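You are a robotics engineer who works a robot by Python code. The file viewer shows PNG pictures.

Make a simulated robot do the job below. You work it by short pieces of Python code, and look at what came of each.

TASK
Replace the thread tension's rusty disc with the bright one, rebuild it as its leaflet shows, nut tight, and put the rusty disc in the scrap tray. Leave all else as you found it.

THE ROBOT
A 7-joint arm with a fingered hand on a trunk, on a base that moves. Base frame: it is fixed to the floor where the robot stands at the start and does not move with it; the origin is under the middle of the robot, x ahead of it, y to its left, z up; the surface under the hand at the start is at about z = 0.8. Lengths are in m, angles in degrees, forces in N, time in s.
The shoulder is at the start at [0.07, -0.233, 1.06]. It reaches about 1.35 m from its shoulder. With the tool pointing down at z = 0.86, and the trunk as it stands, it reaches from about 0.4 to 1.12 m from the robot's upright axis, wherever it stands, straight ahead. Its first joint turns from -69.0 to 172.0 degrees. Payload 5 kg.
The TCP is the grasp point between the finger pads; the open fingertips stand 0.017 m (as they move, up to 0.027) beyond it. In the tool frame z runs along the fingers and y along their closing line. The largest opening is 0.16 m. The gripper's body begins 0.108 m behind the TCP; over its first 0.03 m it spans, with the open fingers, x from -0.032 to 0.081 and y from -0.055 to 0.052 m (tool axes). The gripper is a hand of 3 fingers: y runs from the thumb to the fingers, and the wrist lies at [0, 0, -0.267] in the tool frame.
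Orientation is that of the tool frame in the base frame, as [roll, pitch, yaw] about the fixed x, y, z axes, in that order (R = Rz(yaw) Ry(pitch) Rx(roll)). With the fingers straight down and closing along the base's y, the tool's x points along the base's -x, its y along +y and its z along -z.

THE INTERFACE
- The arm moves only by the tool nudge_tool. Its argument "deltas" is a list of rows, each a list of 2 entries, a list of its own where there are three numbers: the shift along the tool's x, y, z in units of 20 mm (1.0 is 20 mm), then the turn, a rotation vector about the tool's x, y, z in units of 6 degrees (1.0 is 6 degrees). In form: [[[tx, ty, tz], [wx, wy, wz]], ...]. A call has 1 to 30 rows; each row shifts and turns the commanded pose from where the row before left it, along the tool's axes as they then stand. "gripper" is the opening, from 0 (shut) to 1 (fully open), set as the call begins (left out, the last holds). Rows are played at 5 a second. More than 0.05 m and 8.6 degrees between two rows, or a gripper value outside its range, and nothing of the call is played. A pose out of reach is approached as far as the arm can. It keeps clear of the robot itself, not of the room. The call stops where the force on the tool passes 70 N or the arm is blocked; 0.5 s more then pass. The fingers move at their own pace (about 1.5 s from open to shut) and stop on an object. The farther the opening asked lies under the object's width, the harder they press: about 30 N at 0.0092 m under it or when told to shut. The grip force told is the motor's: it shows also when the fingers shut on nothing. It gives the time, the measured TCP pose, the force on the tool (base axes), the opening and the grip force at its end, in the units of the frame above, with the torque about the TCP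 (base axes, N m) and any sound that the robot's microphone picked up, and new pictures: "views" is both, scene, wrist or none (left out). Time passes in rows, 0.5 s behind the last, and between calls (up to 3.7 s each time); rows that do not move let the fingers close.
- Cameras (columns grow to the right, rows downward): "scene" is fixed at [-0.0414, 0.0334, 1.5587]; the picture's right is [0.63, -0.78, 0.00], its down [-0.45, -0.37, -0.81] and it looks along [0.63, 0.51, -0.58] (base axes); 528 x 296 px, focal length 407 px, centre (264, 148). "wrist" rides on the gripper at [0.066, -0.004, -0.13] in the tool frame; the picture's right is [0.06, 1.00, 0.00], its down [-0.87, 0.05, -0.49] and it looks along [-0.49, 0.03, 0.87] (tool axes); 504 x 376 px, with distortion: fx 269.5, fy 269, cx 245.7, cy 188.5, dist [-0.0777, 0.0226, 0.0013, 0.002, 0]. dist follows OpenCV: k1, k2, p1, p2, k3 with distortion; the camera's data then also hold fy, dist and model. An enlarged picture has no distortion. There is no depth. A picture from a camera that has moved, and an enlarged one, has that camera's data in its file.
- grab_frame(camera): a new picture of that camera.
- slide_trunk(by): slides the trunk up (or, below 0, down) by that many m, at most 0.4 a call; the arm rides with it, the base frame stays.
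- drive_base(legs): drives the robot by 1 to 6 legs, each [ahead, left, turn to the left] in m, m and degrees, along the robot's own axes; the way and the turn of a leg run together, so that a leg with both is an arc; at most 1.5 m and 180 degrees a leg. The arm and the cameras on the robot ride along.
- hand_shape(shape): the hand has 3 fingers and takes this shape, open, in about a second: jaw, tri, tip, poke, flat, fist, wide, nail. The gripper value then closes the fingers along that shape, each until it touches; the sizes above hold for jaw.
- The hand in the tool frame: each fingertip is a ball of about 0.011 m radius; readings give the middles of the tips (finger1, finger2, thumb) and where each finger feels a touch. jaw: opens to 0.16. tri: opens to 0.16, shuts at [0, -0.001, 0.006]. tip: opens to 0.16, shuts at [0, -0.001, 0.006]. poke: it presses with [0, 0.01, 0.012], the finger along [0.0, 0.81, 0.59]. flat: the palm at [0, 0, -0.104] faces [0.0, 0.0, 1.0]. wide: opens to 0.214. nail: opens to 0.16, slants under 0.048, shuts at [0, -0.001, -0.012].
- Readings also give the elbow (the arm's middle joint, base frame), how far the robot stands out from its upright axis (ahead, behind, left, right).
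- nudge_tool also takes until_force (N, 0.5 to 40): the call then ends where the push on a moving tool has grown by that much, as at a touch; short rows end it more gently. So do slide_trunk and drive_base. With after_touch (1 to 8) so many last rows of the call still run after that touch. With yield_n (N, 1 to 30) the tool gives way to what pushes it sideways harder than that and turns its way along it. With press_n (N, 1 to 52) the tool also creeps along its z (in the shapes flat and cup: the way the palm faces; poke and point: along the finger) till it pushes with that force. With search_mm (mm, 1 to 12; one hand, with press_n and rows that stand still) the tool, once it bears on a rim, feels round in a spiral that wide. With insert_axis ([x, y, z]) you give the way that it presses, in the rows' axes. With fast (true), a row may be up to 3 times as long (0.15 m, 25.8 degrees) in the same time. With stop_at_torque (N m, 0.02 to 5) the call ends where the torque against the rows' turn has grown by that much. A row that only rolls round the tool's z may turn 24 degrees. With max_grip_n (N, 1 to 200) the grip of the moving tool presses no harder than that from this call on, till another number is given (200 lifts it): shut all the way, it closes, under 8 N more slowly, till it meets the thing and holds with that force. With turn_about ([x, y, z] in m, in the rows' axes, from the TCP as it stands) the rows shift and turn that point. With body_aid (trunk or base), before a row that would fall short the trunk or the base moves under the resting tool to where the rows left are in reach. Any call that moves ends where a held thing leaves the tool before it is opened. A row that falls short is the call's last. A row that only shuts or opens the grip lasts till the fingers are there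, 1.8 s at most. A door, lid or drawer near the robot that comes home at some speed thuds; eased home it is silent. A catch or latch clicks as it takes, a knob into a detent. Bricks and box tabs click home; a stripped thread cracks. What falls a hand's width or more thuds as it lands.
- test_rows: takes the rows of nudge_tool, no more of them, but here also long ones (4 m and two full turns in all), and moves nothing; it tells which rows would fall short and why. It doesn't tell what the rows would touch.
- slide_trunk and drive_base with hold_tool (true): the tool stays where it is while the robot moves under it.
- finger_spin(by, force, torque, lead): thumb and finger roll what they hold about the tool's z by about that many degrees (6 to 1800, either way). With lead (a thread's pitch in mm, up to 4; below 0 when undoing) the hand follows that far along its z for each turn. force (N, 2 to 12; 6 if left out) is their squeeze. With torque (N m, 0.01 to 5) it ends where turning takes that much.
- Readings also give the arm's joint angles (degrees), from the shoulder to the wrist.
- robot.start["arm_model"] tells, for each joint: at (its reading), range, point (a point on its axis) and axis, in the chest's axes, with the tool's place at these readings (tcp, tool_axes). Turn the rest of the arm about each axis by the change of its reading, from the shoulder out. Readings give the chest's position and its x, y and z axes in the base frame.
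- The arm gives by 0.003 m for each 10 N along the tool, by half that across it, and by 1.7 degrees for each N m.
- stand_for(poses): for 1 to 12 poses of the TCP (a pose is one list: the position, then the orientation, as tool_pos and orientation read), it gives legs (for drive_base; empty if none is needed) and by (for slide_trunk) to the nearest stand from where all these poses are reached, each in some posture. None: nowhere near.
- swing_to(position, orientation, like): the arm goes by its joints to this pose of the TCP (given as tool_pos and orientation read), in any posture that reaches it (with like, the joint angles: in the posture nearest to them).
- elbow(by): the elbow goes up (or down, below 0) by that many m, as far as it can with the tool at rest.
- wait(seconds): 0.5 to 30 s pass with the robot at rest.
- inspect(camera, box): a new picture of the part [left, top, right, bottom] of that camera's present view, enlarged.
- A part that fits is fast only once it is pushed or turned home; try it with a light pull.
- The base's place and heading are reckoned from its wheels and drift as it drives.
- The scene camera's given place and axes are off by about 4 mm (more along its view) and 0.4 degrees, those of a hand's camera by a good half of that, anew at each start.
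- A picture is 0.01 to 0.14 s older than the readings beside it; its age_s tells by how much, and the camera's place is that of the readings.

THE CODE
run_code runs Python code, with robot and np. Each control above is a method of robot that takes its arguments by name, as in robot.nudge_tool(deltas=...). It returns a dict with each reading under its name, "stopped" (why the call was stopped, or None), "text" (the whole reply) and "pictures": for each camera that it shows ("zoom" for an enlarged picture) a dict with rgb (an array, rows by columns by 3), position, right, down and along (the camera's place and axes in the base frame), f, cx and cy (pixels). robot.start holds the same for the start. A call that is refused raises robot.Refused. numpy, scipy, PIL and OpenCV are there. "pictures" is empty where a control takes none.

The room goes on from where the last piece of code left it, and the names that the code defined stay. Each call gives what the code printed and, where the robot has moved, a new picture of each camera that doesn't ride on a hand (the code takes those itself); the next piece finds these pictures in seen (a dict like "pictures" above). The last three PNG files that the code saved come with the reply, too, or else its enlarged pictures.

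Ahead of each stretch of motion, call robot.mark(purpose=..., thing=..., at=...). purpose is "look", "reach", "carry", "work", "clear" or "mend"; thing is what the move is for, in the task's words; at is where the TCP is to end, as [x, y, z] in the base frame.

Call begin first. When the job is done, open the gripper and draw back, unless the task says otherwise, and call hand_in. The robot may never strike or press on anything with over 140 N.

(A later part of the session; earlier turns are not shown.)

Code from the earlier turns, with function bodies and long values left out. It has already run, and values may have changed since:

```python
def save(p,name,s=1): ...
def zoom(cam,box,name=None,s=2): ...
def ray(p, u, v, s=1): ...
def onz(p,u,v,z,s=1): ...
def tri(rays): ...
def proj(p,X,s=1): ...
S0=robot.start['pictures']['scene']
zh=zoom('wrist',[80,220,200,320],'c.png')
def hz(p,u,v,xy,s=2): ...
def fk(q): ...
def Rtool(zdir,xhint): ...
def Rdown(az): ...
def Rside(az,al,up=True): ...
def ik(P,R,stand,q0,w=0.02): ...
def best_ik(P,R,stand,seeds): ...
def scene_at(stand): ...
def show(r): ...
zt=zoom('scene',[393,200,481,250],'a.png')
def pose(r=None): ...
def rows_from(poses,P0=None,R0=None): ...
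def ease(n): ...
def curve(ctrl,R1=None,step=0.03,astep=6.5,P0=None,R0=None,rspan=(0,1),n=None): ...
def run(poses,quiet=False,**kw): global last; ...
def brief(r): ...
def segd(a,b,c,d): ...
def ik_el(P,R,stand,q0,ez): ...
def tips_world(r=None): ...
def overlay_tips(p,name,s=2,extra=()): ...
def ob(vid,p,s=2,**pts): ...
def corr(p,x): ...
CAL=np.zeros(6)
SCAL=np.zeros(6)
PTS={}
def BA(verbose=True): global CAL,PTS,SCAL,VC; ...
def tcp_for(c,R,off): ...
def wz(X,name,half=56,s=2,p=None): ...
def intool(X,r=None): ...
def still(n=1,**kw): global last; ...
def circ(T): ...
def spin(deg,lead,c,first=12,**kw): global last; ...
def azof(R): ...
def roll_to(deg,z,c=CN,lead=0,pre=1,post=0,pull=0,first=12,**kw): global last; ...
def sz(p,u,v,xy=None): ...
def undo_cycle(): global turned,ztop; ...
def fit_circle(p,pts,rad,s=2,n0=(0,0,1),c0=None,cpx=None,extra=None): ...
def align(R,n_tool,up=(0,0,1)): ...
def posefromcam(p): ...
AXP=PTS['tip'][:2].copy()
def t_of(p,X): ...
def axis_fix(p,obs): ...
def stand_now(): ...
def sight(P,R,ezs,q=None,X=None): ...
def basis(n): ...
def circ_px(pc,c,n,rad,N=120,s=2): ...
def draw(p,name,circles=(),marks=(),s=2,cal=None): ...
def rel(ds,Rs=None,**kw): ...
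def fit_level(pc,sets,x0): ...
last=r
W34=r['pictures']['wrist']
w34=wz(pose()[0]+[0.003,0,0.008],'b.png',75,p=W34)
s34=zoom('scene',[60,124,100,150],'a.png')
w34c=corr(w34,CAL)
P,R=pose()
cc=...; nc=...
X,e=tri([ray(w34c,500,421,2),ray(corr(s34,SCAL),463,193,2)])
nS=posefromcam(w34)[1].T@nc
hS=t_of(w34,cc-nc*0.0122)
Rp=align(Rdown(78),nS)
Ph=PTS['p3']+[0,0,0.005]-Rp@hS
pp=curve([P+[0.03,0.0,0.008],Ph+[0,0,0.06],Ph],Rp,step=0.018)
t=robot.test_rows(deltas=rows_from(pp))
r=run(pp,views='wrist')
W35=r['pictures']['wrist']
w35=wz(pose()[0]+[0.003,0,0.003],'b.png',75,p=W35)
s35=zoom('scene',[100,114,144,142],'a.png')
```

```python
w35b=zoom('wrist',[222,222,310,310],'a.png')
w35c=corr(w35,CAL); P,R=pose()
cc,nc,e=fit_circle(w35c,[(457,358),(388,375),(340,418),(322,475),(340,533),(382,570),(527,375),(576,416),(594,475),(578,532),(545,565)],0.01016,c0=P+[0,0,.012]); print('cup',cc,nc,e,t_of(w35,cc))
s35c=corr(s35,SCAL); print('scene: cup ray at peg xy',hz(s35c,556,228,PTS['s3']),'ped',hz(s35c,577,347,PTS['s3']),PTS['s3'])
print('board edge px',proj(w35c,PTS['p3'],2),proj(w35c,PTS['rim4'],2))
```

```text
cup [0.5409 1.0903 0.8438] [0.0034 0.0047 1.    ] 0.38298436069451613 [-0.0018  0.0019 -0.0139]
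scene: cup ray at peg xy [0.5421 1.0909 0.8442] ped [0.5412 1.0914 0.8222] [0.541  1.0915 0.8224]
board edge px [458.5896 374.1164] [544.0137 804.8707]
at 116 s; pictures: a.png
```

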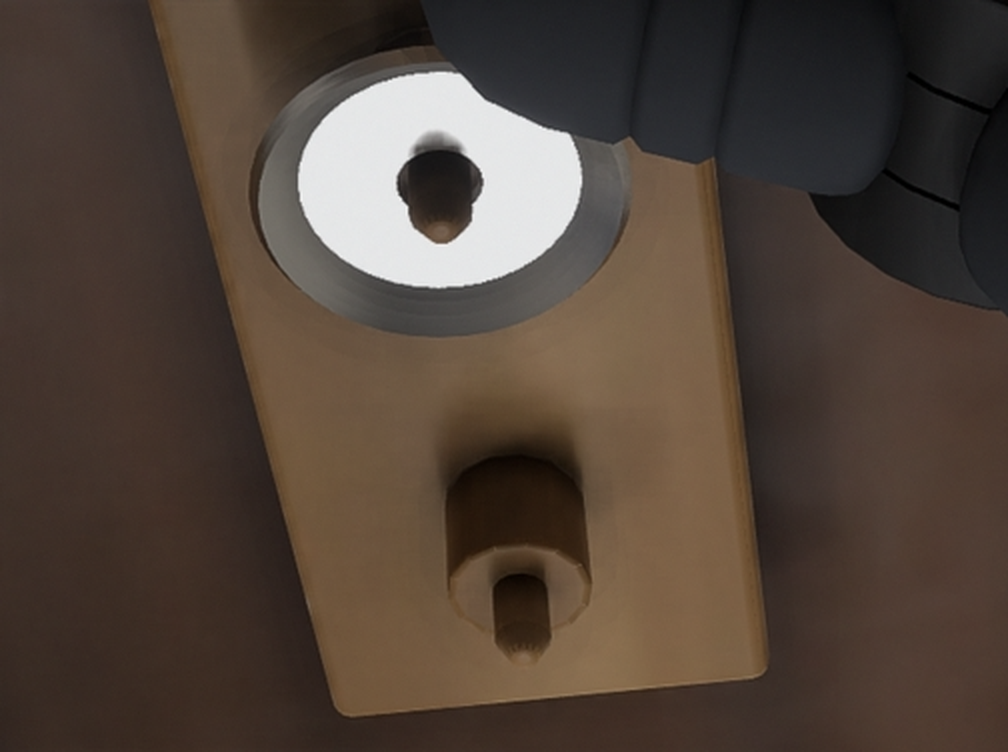

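```python
w35bc=corr(w35b,CAL)
for n,(u,v) in dict(p4=(441,231),p5=(524,654),s5=(520,592)).items(): print(n,onz(w35bc,u,v,PTS[n][2],2)-PTS[n])
print('nut',onz(corr(W35,CAL),448,184,0.8412,2), PTS['s2'])
c,n,e=fit_circle(w35bc,[(400,47),(320,72),(268,125),(250,190),(270,258),(345,317),(440,337),(540,318),(605,265),(631,190)],0.01467,c0=PTS['rim4']); print(c,n,e)
```

```text
p4 [-0.0016 -0.0009  0.    ]
p5 [-0.0015 -0.0002  0.    ]
s5 [-0.0015 -0.0012  0.    ]
nut [0.5373 1.14   0.8412] [0.5399 1.1412 0.8213]
[0.5409 1.0407 0.8262] [-0.0255  0.0265  0.9993] 0.8769044577240994
at 116 s; pictures: none, as the robot has not moved
```

```python
d=np.array([-0.0014,0.0004,0])
r=rel([d,d+[0,0,-0.002],d+[0,0,-0.0045],d+[0,0,-0.007],d+[0,0,-0.0088]],until_force=2.5)
w36=wz(pose()[0]+[0.003,0,0.003],'b.png',75); s36=zoom('scene',[100,114,144,142],'a.png')
```

```text
stop: stopped in row 5: the force on the tool changed by as much as was asked; the commanded pose now lies on the row's line, as far along as the tool got | t 117.6 pos [0.5377, 1.0944, 0.8275] ori [-179.2, 0.8, 78.3] F [0.6, -0.4, -0.4] T [0.01, 0.0, 0.01] gap 0.0134 gf 3.6 
  tips [[0.0151, 0.0146, -0.0125], [-0.0152, 0.0169, -0.0113], [0.0003, -0.0203, -0.0127]] q [108.4, -16.3, -121.3, 80.3, -56.8, 24.0, -160.0] elb [0.4296, 0.7257, 1.3868]
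   ['touch: [[0.0092, 0.0094, -0.0041], [-0.0099, 0.0094, -0.0042], [-0.0023, -0.0113, -0.0037]]', "joints allow a turn about the tool's z of: [340.0, -20.0]", "stopped in row 5: the force on the tool changed by as much as was asked; the commanded pose now lies on the row's line, as far along as the tool got"]
at 118 s; pictures: scene, b.png, a.png
```

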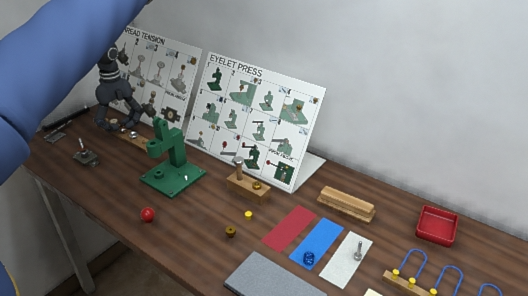

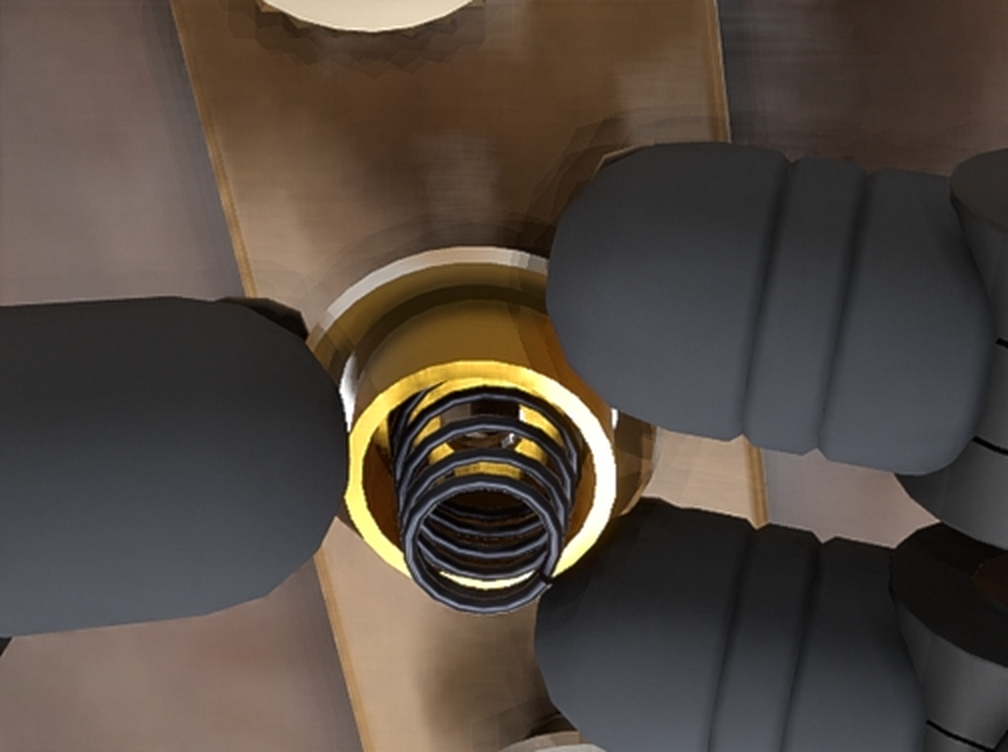

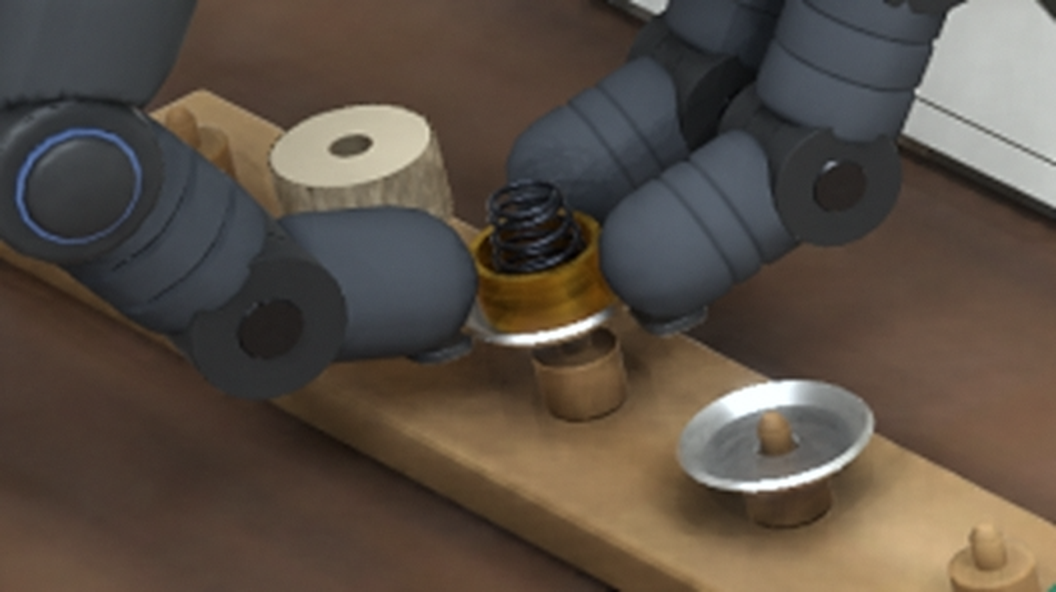

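```python
s36c=corr(s36,SCAL); print(hz(s36c,537,245,PTS['s3']))
w36c=corr(w36,CAL); print(t_of(w36,onz(w36c,480,478,0.840,2)))
d=np.array([0.0011,-0.0002,0])
r=rel([d,d+[0,0,-0.001],d+[0,0,-0.003],d+[0,0,-0.0052]],until_force=2.5)
w37=wz(pose()[0]+[0.003,0,0.003],'b.png',75); s37=zoom('scene',[100,114,144,142],'a.png')
```

```text
[0.5392 1.0925 0.8418]
[-0.003   0.0014 -0.0115]
stop: stopped in row 4: the force on the tool changed by as much as was asked; the commanded pose now lies on the row's line, as far along as the tool got | t 119.0 pos [0.5394, 1.0931, 0.8262] ori [-179.2, 0.8, 78.3] F [1.1, -1.5, -0.4] T [0.0, 0.02, 0.01] gap 0.0135 gf 2.6 
  tips [[0.0151, 0.0146, -0.0125], [-0.0148, 0.0172, -0.0109], [0.0003, -0.0203, -0.0127]] q [108.2, -16.2, -121.5, 80.3, -56.7, 23.9, -160.0] elb [0.4306, 0.7227, 1.3834]
   ['touch: [[0.009, 0.0094, -0.0033], [-0.0095, 0.0109, -0.0041], [-0.0021, -0.012, -0.0041]]', "joints allow a turn about the tool's z of: [340.0, -20.0]", "stopped in row 4: the force on the tool changed by as much as was asked; the commanded pose now lies on the row's line, as far along as the tool got"]
at 119 s; pictures: scene, b.png, a.png
```

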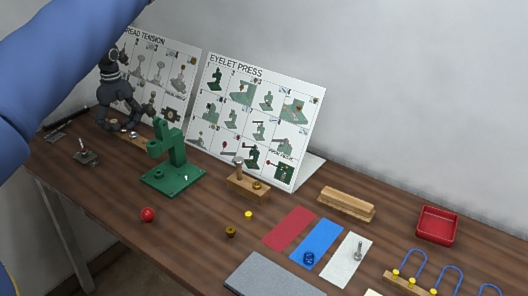

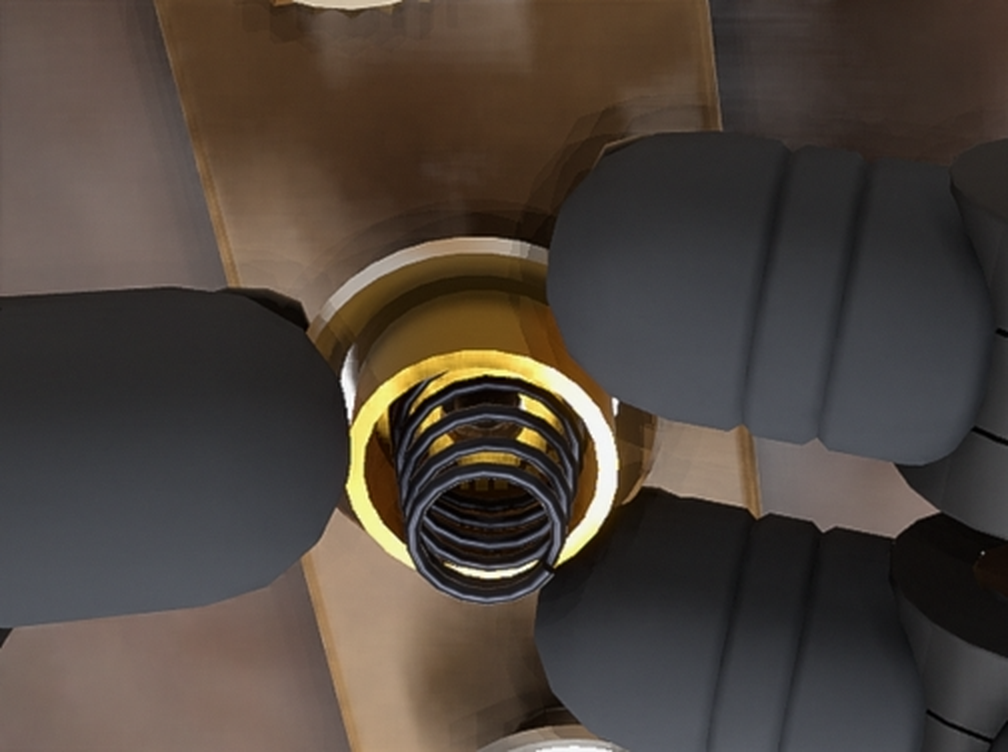

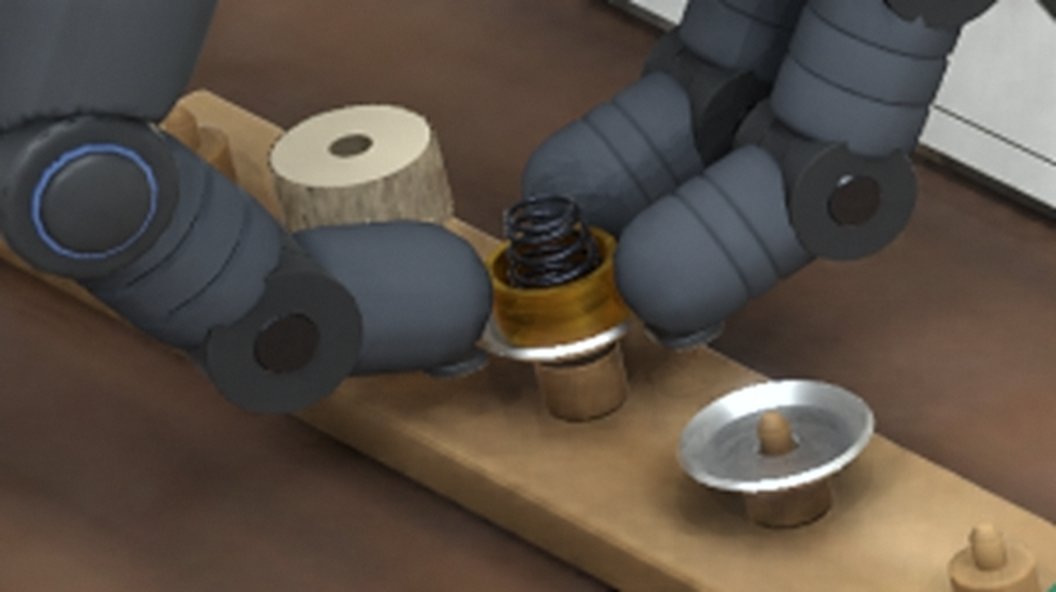

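```python
d=np.array([0.0003,-0.0007,0])
r=rel([d+[0,0,-0.001],d+[0,0,-0.0025],d+[0,0,-0.0038]],until_force=4.5)
s38=zoom('scene',[100,114,144,142],'a.png'); STACKPOSE=pose(); wst=wz(pose()[0]+[0.003,0,0.003],'b.png',75)
```

```text
stop: None | t 119.9 pos [0.5382, 1.0927, 0.8231] ori [-179.1, 0.6, 78.3] F [0.8, -0.7, 0.3] T [-0.01, 0.02, -0.02] gap 0.0135 gf 3.6 
  tips [[0.0151, 0.0146, -0.0125], [-0.0148, 0.0172, -0.0109], [0.0003, -0.0203, -0.0127]] q [108.0, -16.2, -121.6, 80.4, -56.6, 23.6, -160.0] elb [0.4294, 0.7257, 1.3811]
   ['touch: [[0.0093, 0.0089, -0.0039], [-0.0101, 0.0113, -0.0038], [-0.0008, -0.0116, -0.0039]]', "joints allow a turn about the tool's z of: [340.0, -20.0]"]
at 120 s; pictures: scene, a.png, b.png
```

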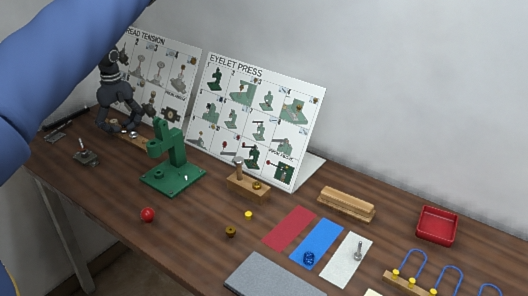

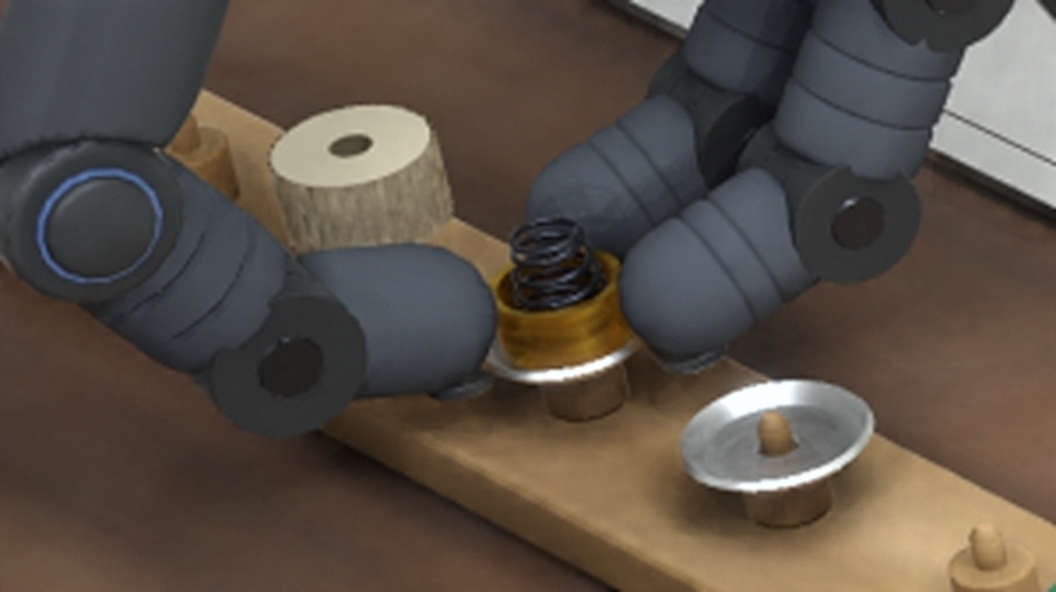

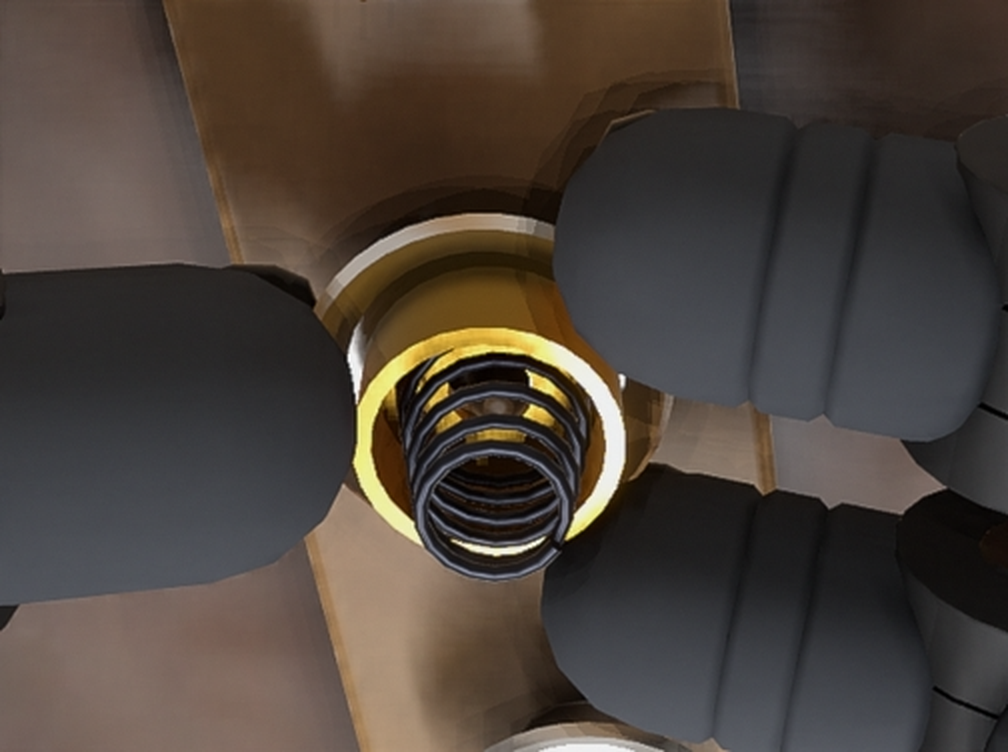

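```python
P,R=pose()
robot.mark(purpose='clear',thing='upper disc with cup and spring',at=list(map(float,P+[0,0,0.035])))
r=run([(P,R),(P,R),(P,R),(P+[0,0,0.004],R),(P+[0,0,0.014],R),(P+[0,0,0.032],R)],gripper=0.185,quiet=True)
s39=zoom('scene',[100,114,144,142],'c.png')
RD=Rdown(98)
Pg=tcp_for([*AXP,0.8435],RD,[0,0.002,-0.002])
robot.mark(purpose='reach',thing='rusty disc',at=list(map(float,Pg)))
r=run(curve([P+[0,0,0.085],Pg+[0.02,0.0,0.085],Pg+[0,0,0.02]],RD,step=0.026),views='wrist')
W40=r['pictures']['wrist']; w40=wz([*AXP,.855],'b.png',70,p=W40); s40=zoom('scene',[60,130,104,160],'a.png')
```

```text
stop: None | t 124.5 pos [0.3853, 1.0758, 0.8604] ori [-179.9, 0.2, 97.8] F [-0.2, 0.4, -0.2] T [0.0, 0.01, -0.02] gap 0.0295 gf 0.0 
  tips [[0.0147, 0.0251, -0.0107], [-0.0147, 0.0251, -0.0127], [-0.0001, -0.0267, -0.0126]] q [114.5, -14.4, -115.5, 102.1, -54.6, 16.8, -161.6] elb [0.4124, 0.7103, 1.4481]
   ["joints allow a turn about the tool's z of: [340.0, -10.0]"]
at 124 s; pictures: scene, c.png, b.png, a.png
```

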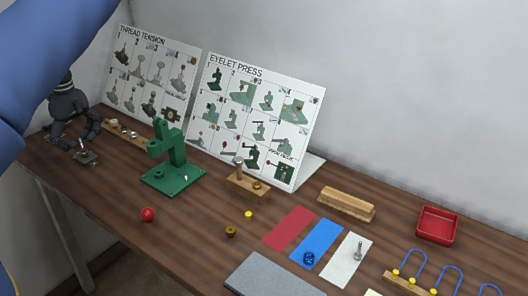

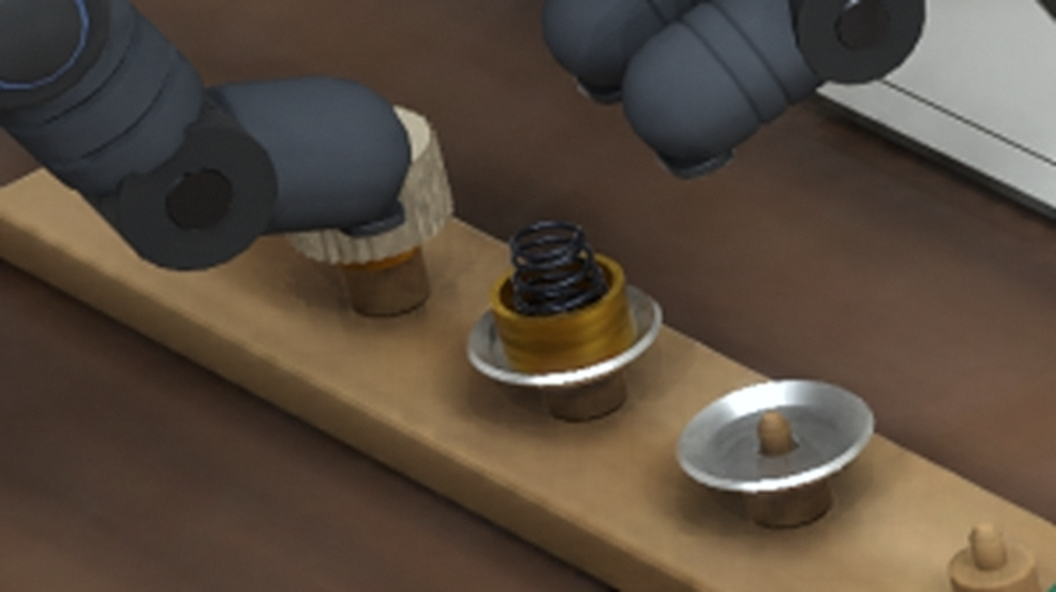

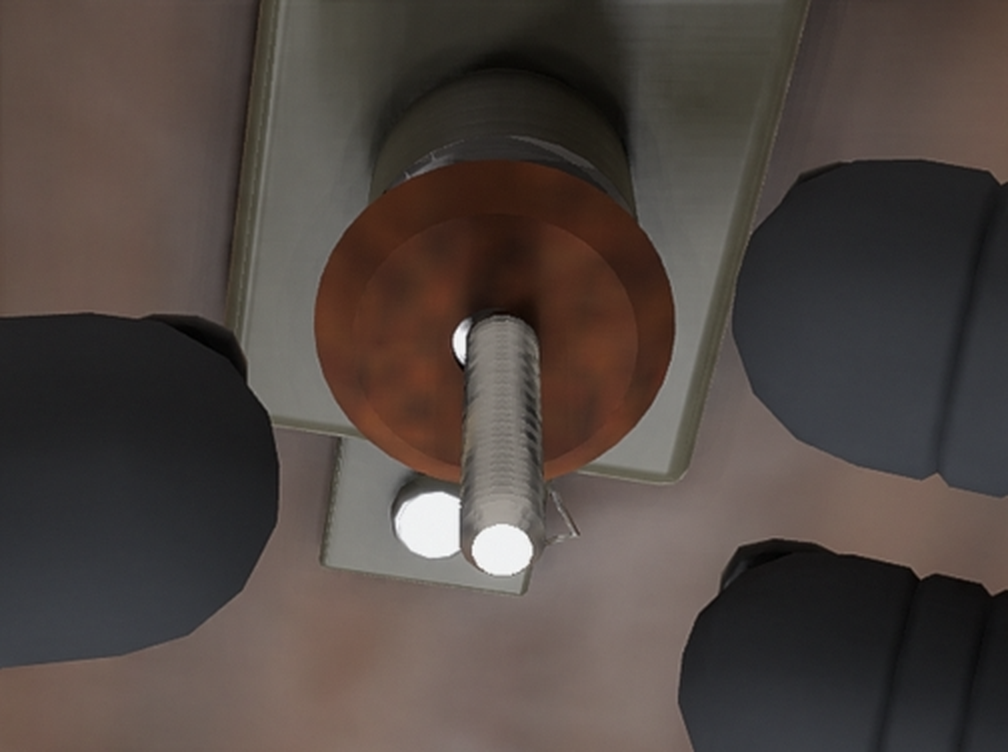

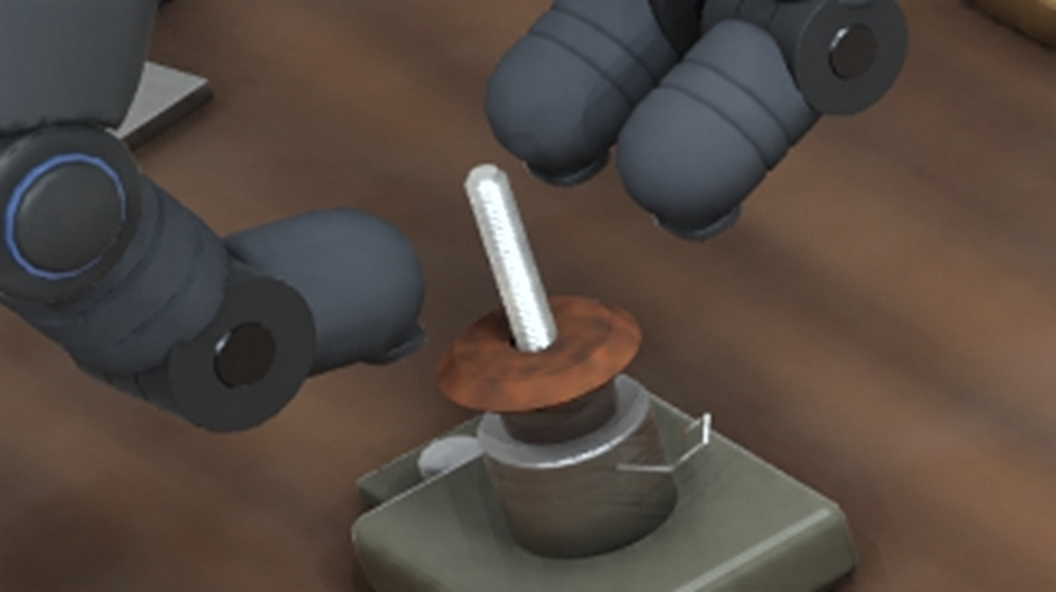

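```python
w40c=corr(w40,CAL); P,R=pose()
c,n,e=fit_circle(w40c,[(495,160),(400,183),(338,240),(315,320),(335,398),(400,461),(450,480),(560,474),(640,420),(675,330),(655,250),(590,186)],0.01467,c0=np.r_[AXP,.845]); print(c,n,e,t_of(w40,c))
X=onz(w40c,502,549,0.8797,2); print('tip',X,t_of(w40,X), tri([ray(w40c,502,549,2),ray(corr(s40,SCAL),485,173,2)]))
print('rim by scene',hz(corr(s40,SCAL),539,353,AXP),'flat',hz(corr(s40,SCAL),535,338,AXP))
Rr=t_of(w40,c)
d=R@(Rr-np.array([0,0.0015,-0.005])); print(d)
r=rel([d*s for s in ease(4)],until_force=3)
r=still(3,gripper=0.0,max_grip_n=3)
w41=wz([*AXP,.852],'b.png',70); s41=zoom('scene',[60,134,104,164],'a.png')
```

```text
[0.3853 1.0765 0.8459] [-0.0086 -0.0101  0.9999] 0.35434420135828476 [-0.0003 -0.      0.0128]
tip [0.3859 1.0769 0.8797] [-0.0001  0.0007 -0.0211] (array([0.386 , 1.0767, 0.8793]), [6.42136515890852e-05, 6.421365158910308e-05])
rim by scene [0.3857 1.0772 0.8456] flat [0.3858 1.0771 0.8484]
[-0.0015 -0.0006 -0.0178]
stop: None | t 125.7 pos [0.3836, 1.0767, 0.8424] ori [-179.9, 0.2, 97.8] F [0.4, 1.6, -0.5] T [-0.01, 0.03, 0.02] gap 0.0295 gf 0.0 
  tips [[0.0147, 0.0251, -0.0107], [-0.0147, 0.0251, -0.0127], [-0.0001, -0.0267, -0.0126]] q [113.3, -14.9, -116.5, 102.0, -54.1, 15.6, -161.6] elb [0.4151, 0.7142, 1.4337]
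   ["joints allow a turn about the tool's z of: [340.0, -10.0]"]
stop: None | t 127.2 pos [0.385, 1.0768, 0.8436] ori [-180.0, 0.1, 97.8] F [2.8, 2.3, 3.2] T [-0.03, 0.05, 0.01] gap 0.0089 gf 0.0 
  tips [[0.0153, 0.0127, -0.0101], [-0.0157, 0.0143, -0.0116], [-0.0004, -0.0208, -0.0125]] q [113.3, -14.9, -116.4, 101.8, -54.1, 15.6, -161.6] elb [0.4172, 0.7123, 1.4348]
   ['mean force: [0.18, -0.08, 0.94]', 'touch: [[0.0112, 0.0079, -0.0012], [-0.0104, 0.0097, -0.0025], [0.0004, -0.0134, -0.0009]]', "joints allow a turn about the tool's z of: [340.0, -10.0]"]
at 127 s; pictures: scene, b.png, a.png
```

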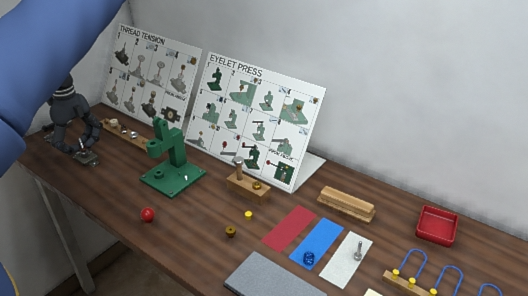

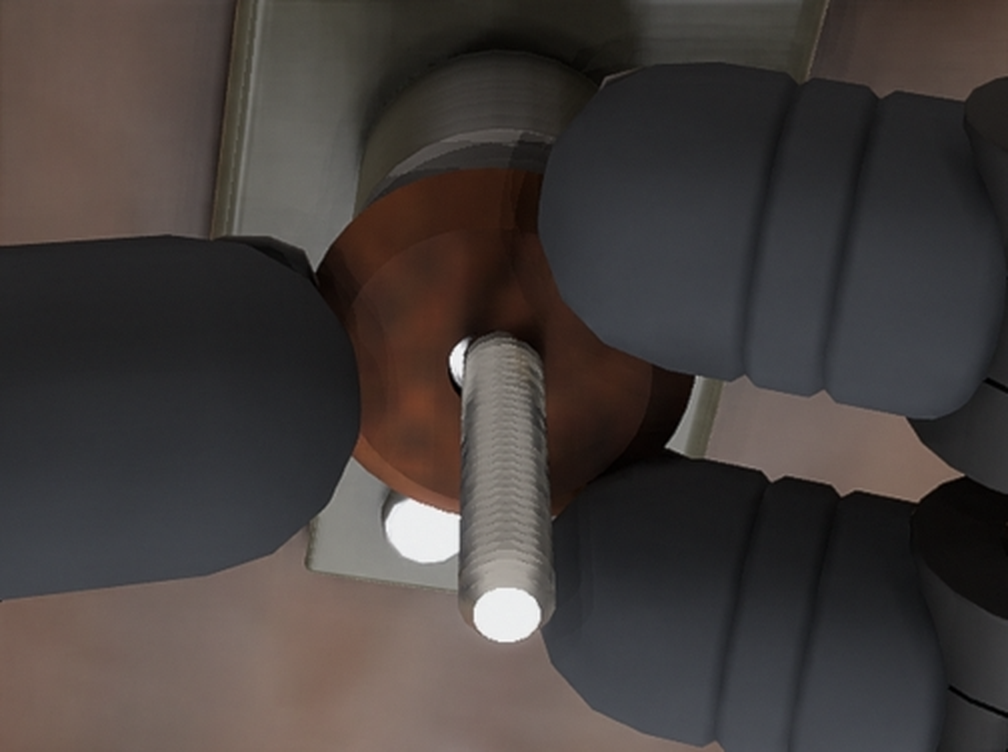

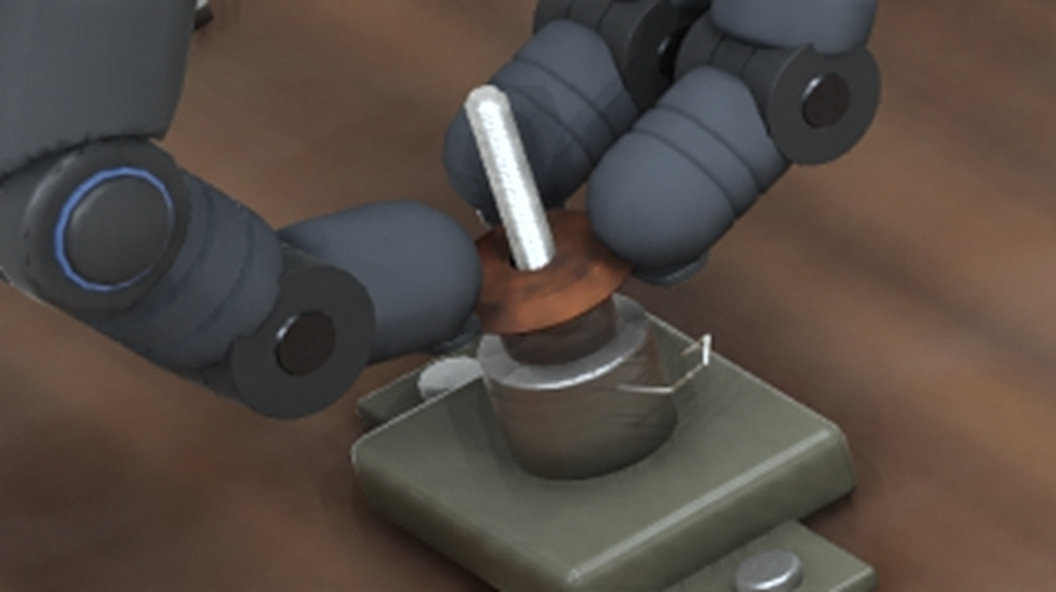

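```python
w41c=corr(w41,CAL)
c,n,e=fit_circle(w41c,[(500,168),(420,182),(360,216),(322,262),(360,462),(420,503),(455,513),(570,505),(668,443),(690,385)],0.01467,c0=np.r_[AXP,.845]); print(c,n,e,t_of(w41,c),posefromcam(w41)[0],posefromcam(w40)[0])
X=onz(w41c,507,614,0.8797,2); print('tip',X,t_of(w41,X))
```

```text
[0.3859 1.0759 0.8463] [-0.0476 -0.0008  0.9989] 1.3548635196040173 [-0.001   0.0012 -0.003 ] [0.3846 1.0767 0.8433] [0.3852 1.0769 0.8586]
tip [0.3863 1.0765 0.8797] [-0.0004  0.0016 -0.0364]
at 127 s; pictures: none, as the robot has not moved
```

```python
r=rel([[0,0,0],[0,0,0],[0,-0.0003,-0.0026]],gripper=0.14)
r=still(3,gripper=0.0,max_grip_n=3)
w42=wz([*AXP,.852],'b.png',70); s42=zoom('scene',[60,134,104,164],'a.png')
```

```text
stop: None | t 129.5 pos [0.3834, 1.0755, 0.8399] ori [-179.9, 0.2, 97.8] F [0.1, 0.1, 0.1] T [0.02, 0.0, -0.03] gap 0.0222 gf 0.1 
  tips [[0.0145, 0.0221, -0.0124], [-0.0147, 0.0223, -0.0127], [0.0005, -0.0232, -0.0134]] q [113.1, -14.9, -116.6, 102.0, -54.0, 15.4, -161.6] elb [0.4143, 0.7146, 1.4316]
   ["joints allow a turn about the tool's z of: [340.0, -10.0]"]
stop: None | t 131.0 pos [0.3849, 1.0752, 0.8422] ori [-180.0, 0.2, 97.8] F [2.1, -2.0, 0.7] T [0.02, 0.0, -0.01] gap 0.0109 gf 3.3 
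  tips [[0.0151, 0.0169, -0.0115], [-0.015, 0.0118, -0.0121], [0.0004, -0.0191, -0.0129]] q [113.2, -14.8, -116.6, 102.0, -54.1, 15.4, -161.6] elb [0.4126, 0.7125, 1.4328]
   ['mean force: [1.33, -0.91, 1.88]', 'touch: [[0.009, 0.0122, -0.0034], [-0.0091, 0.0076, -0.0035], [0.001, -0.0116, -0.0045]]', "joints allow a turn about the tool's z of: [340.0, -10.0]"]
at 131 s; pictures: scene, b.png, a.png
```

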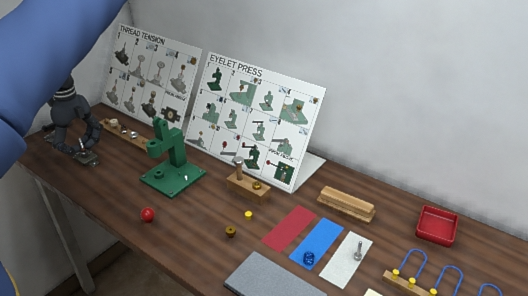

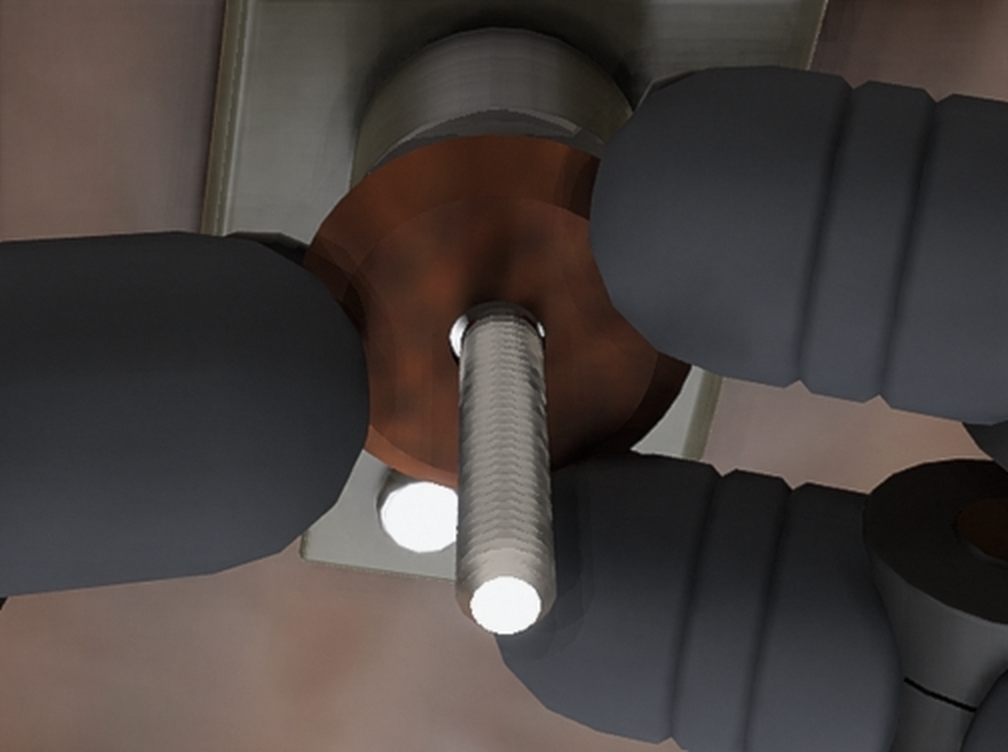

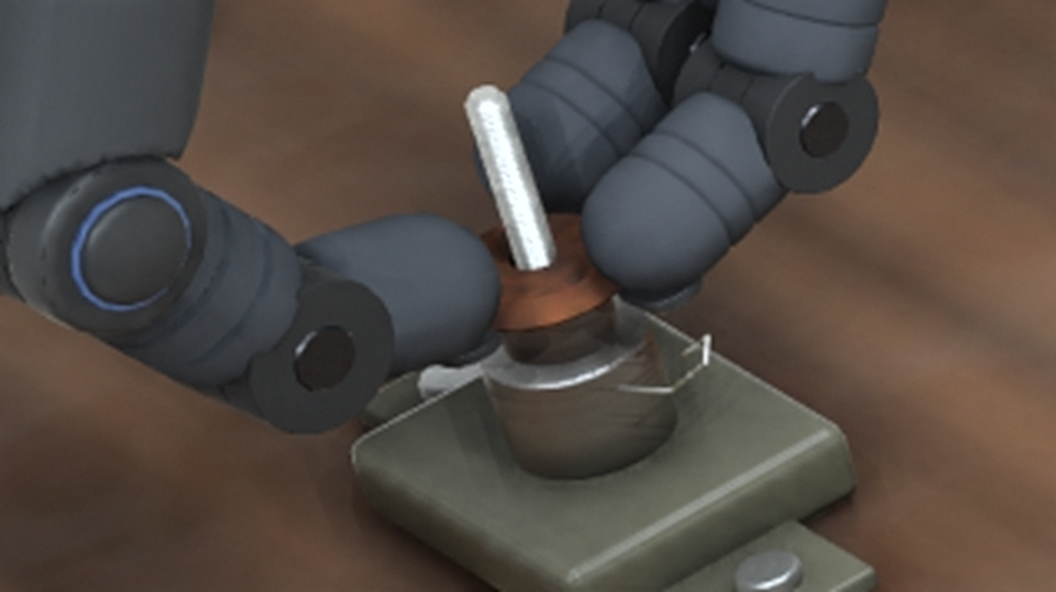

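```python
robot.mark(purpose='carry',thing='rusty disc',at=[0.765,0.135,0.83])
d=np.array([0.0003,-0.0001,0])
r=rel([d+np.array([0,0,0.016])*s for s in ease(5)],until_force=4.5)
w43=wz([*AXP,.865],'b.png',70); s43=zoom('scene',[60,130,104,160],'a.png')
```

```text
stop: None | t 132.3 pos [0.3844, 1.0749, 0.8563] ori [-180.0, 0.1, 97.8] F [2.4, -3.4, -1.7] T [-0.01, 0.02, -0.04] gap 0.0098 gf 3.0 
  tips [[0.0151, 0.0169, -0.0115], [-0.0152, 0.0118, -0.0113], [0.0004, -0.0191, -0.0129]] q [114.2, -14.3, -115.6, 102.4, -54.5, 16.3, -161.4] elb [0.4122, 0.7088, 1.4447]
   ['touch: [[0.0101, 0.0122, -0.0026], [-0.0087, 0.0076, -0.003], [-0.001, -0.011, -0.003]]', "joints allow a turn about the tool's z of: [340.0, -10.0]"]
at 132 s; pictures: scene, b.png, a.png
```

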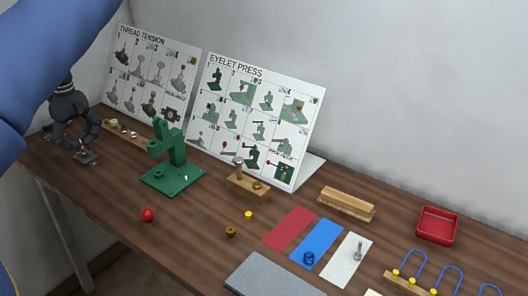

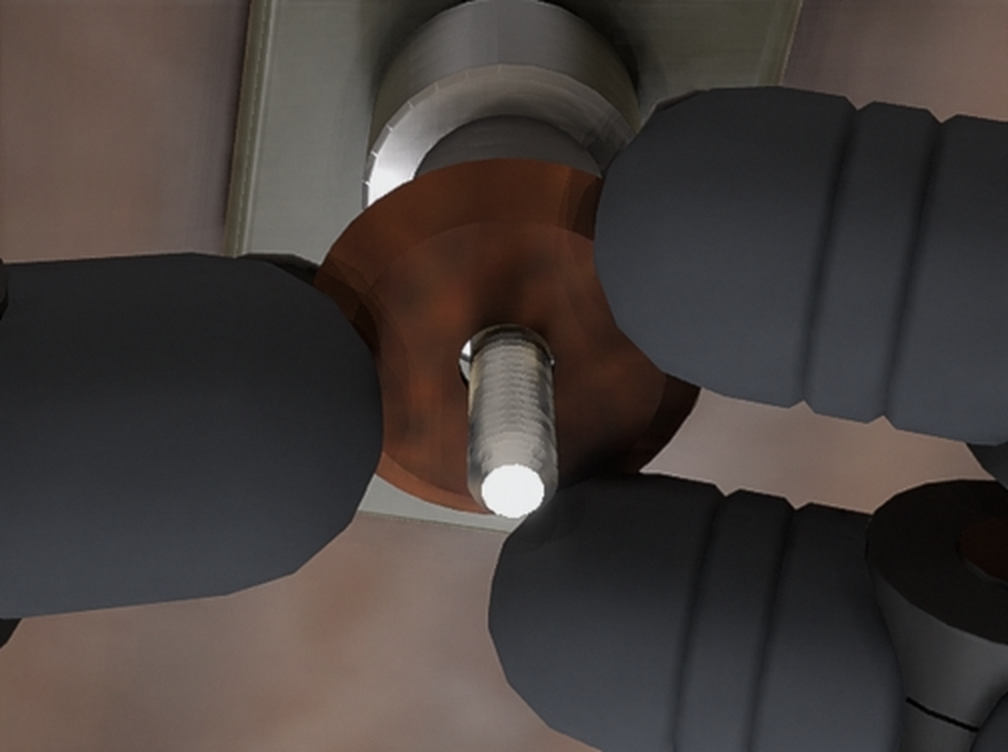

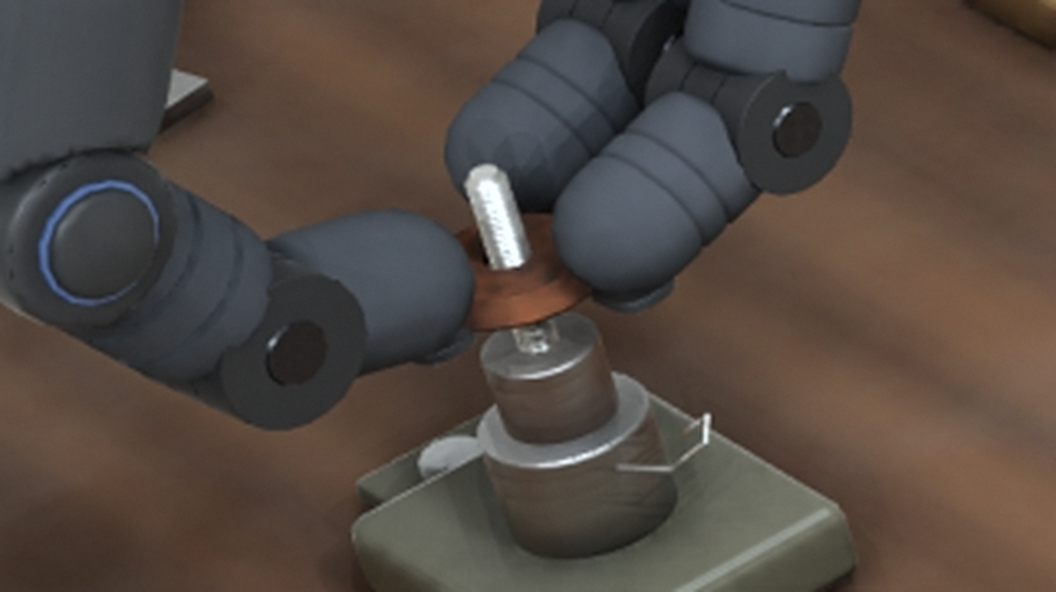

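```python
d=np.array([0.0006,-0.0009,0])
r=rel([d+[0,0,0.001]]+[d+np.array([0,0,0.001])+np.array([0,0,0.031])*s for s in ease(6)],until_force=6)
w44=wz([*AXP,.89],'b.png',70)
ztc=corr(zt,SCAL); zhc=corr(zh,CAL)
rim=[tri([ray(ztc,*a,2),ray(zhc,*b,2)]) for a,b in [((372,65),(682,553)),((777,180),(378,577)),((715,490),(240,315)),((292,348),(578,280))]]
for x in rim: print(x)
print('foot',tri([ray(ztc,272,425,2),ray(zhc,600,210,2)]))
for zz in (0.835,0.85): print(zz,np.mean([onz(ztc,*a,zz,2) for a in [(372,65),(777,180),(715,490),(292,348)]],0),np.mean([onz(zhc,*a,zz,2) for a in [(682,553),(378,577),(240,315),(578,280)]],0))
S0c=corr(S0,SCAL)
print('press top',hz(S0c,395,293,[0.49,0.81],2.5),'head',hz(S0c,383,355,[0.46,0.81],2.5),'leaflet corner',hz(S0c,815,221,[0.73,0.5],2.5),'pin',hz(S0c,596,398,[0.58,0.62],2.5))
print([ (n,onz(S0c,u,v,0.804,2.5)) for n,(u,v) in dict(a=(228*2.5,190*2.5),b=(730,482),wall=(1250,575)).items()])
```

```text
stop: None | t 134.2 pos [0.3845, 1.0744, 0.8892] ori [-180.0, 0.1, 97.8] F [-0.9, 0.1, -0.3] T [-0.02, -0.02, -0.03] gap 0.0098 gf 2.7 
  tips [[0.0151, 0.0169, -0.0115], [-0.0152, 0.0118, -0.0113], [0.0004, -0.0191, -0.0129]] q [116.4, -13.4, -113.8, 102.8, -55.5, 18.6, -161.5] elb [0.4066, 0.6981, 1.4654]
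   ['touch: [[0.0108, 0.0113, -0.0018], [-0.0105, 0.0082, -0.0029], [-0.0008, -0.0099, -0.0038]]', "joints allow a turn about the tool's z of: [340.0, -10.0]"]
(array([0.8321, 0.1828, 0.8107]), [0.0011921413788970956, 0.0011921413788970347])
(array([0.8487, 0.0993, 0.812 ]), [0.0003950817359336242, 0.0003950817359335733])
(array([0.7517, 0.0811, 0.8117]), [0.0002780086569234, 0.0002780086569234026])
(array([0.7386, 0.1643, 0.8078]), [0.0006984099740017867, 0.000698409974001702])
foot (array([0.7364, 0.1631, 0.7859]), [0.001211003452469837, 0.0012110034524698407])
0.835 [0.7659 0.1285 0.835 ] [0.7641 0.1447 0.835 ]
0.85 [0.7494 0.1264 0.85  ] [0.7464 0.1527 0.85  ]
press top [0.4873 0.8118 1.0097] head [0.4582 0.8111 0.9463] leaflet corner [0.7477 0.4679 1.1008] pin [0.5813 0.6186 0.9071]
[('a', array([0.5545, 0.6387, 0.804 ])), ('b', array([0.6576, 0.4913, 0.804 ])), ('wall', array([0.8727, 0.0015, 0.804 ]))]
at 134 s; pictures: scene, b.png
```

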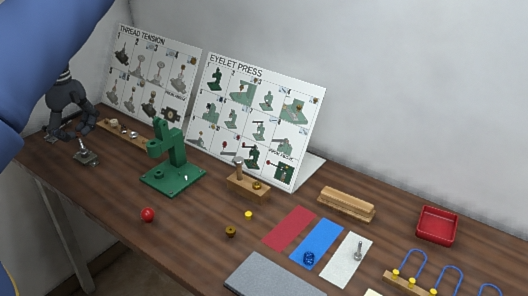

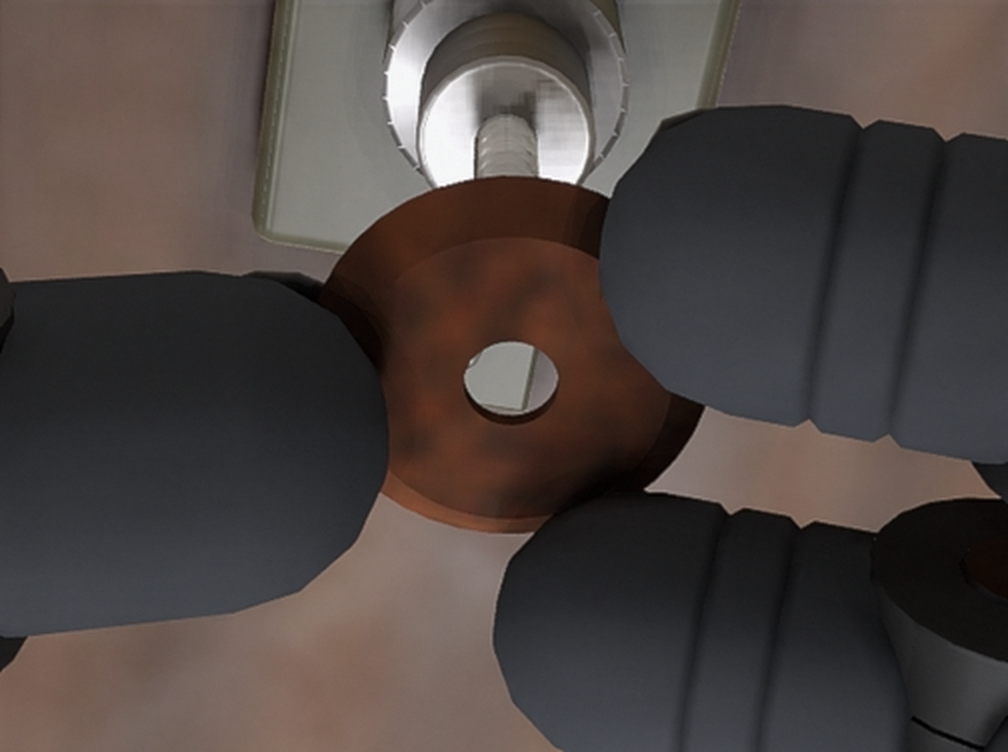

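```python
P,R=pose(); TRAY=np.array([0.766,0.136])
Rt=Rtool([np.sin(np.radians(22)),0,-np.cos(np.radians(22))],[1,0,0])
Ph=np.r_[TRAY,0.885]
pp=curve([P+[-0.02,-0.03,0.25],[0.36,0.65,1.08],[0.66,0.2,1.03],Ph],Rt,n=30)
for p_,_ in pp[::3]: print(p_)
print(max(np.linalg.norm(np.array(r_[0]))*0.02 for r_ in rows_from(pp)))
t=robot.test_rows(deltas=rows_from(pp)); print(t['text'])
q=np.array(last['joint angles'])
for p_,R_ in pp[4::5]:
    q,e,m,el=ik(p_,R_,stand_now(),q); print(round(e,2),round(m),q.round(),el)
```

```text
[0.3828 1.0709 0.9097]
[0.3782 1.0341 0.981 ]
[0.3832 0.9439 1.0363]
[0.4054 0.8203 1.0601]
[0.4444 0.6836 1.0617]
[0.4969 0.5457 1.0487]
[0.5587 0.4164 1.0256]
[0.624  0.3039 0.9947]
[0.6867 0.2153 0.9576]
[0.7398 0.1565 0.9149]
0.04951226698485734
every row is in reach
fingertips at the last pose, as now bent (base frame): [[0.778, 0.121, 0.9], [0.751, 0.126, 0.888], [0.764, 0.157, 0.895]]
0.0 20 [ 125.   -3. -109.  113.  -55.   22. -148.] [0.3806 0.6077 1.5538]
0.0 16 [ 129.   19. -110.  128.  -60.   19. -140.] [0.3464 0.3932 1.5755]
0.0 14 [ 130.   44. -118.  130.  -67.   12. -145.] [0.2562 0.1702 1.4991]
0.0 13 [ 124.   62. -119.  116.  -71.    4. -156.] [0.1716 0.0583 1.3894]
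0.0 10 [ 113.   65. -115.   95.  -67.    1. -162.] [0.1706 0.0425 1.327 ]
0.0 11 [ 103.   61. -113.   79.  -58.    2. -161.] [0.2171 0.0636 1.2913]
at 134 s; pictures: scene
```

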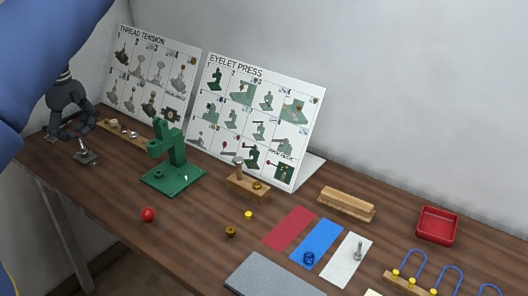

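```python
robot.mark(purpose='carry',thing='rusty disc',at=[0.766,0.136,0.85])
r=run(pp,views='wrist'); W45=r['pictures']['wrist']; save(W45,'b.png',2); s45=zoom('scene',[380,160,500,255],'a.png')
```

```text
stop: None | t 141.3 pos [0.7691, 0.1374, 0.8822] ori [-179.8, -22.0, 0.1] F [-0.1, 0.6, -0.6] T [0.02, 0.01, 0.0] gap 0.0095 gf 2.7 
  tips [[0.0148, 0.0162, -0.0116], [-0.0152, 0.0118, -0.0113], [0.0004, -0.0191, -0.0129]] q [110.2, 59.0, -125.5, 80.2, -53.1, 4.9, -157.2] elb [0.2206, 0.0709, 1.3286]
   ['touch: [[0.0104, 0.0122, -0.0047], [-0.0089, 0.0082, -0.0026], [0.0001, -0.0107, -0.0038]]', "joints allow a turn about the tool's z of: [340.0, -20.0]"]
at 141 s; pictures: scene, b.png, a.png
```

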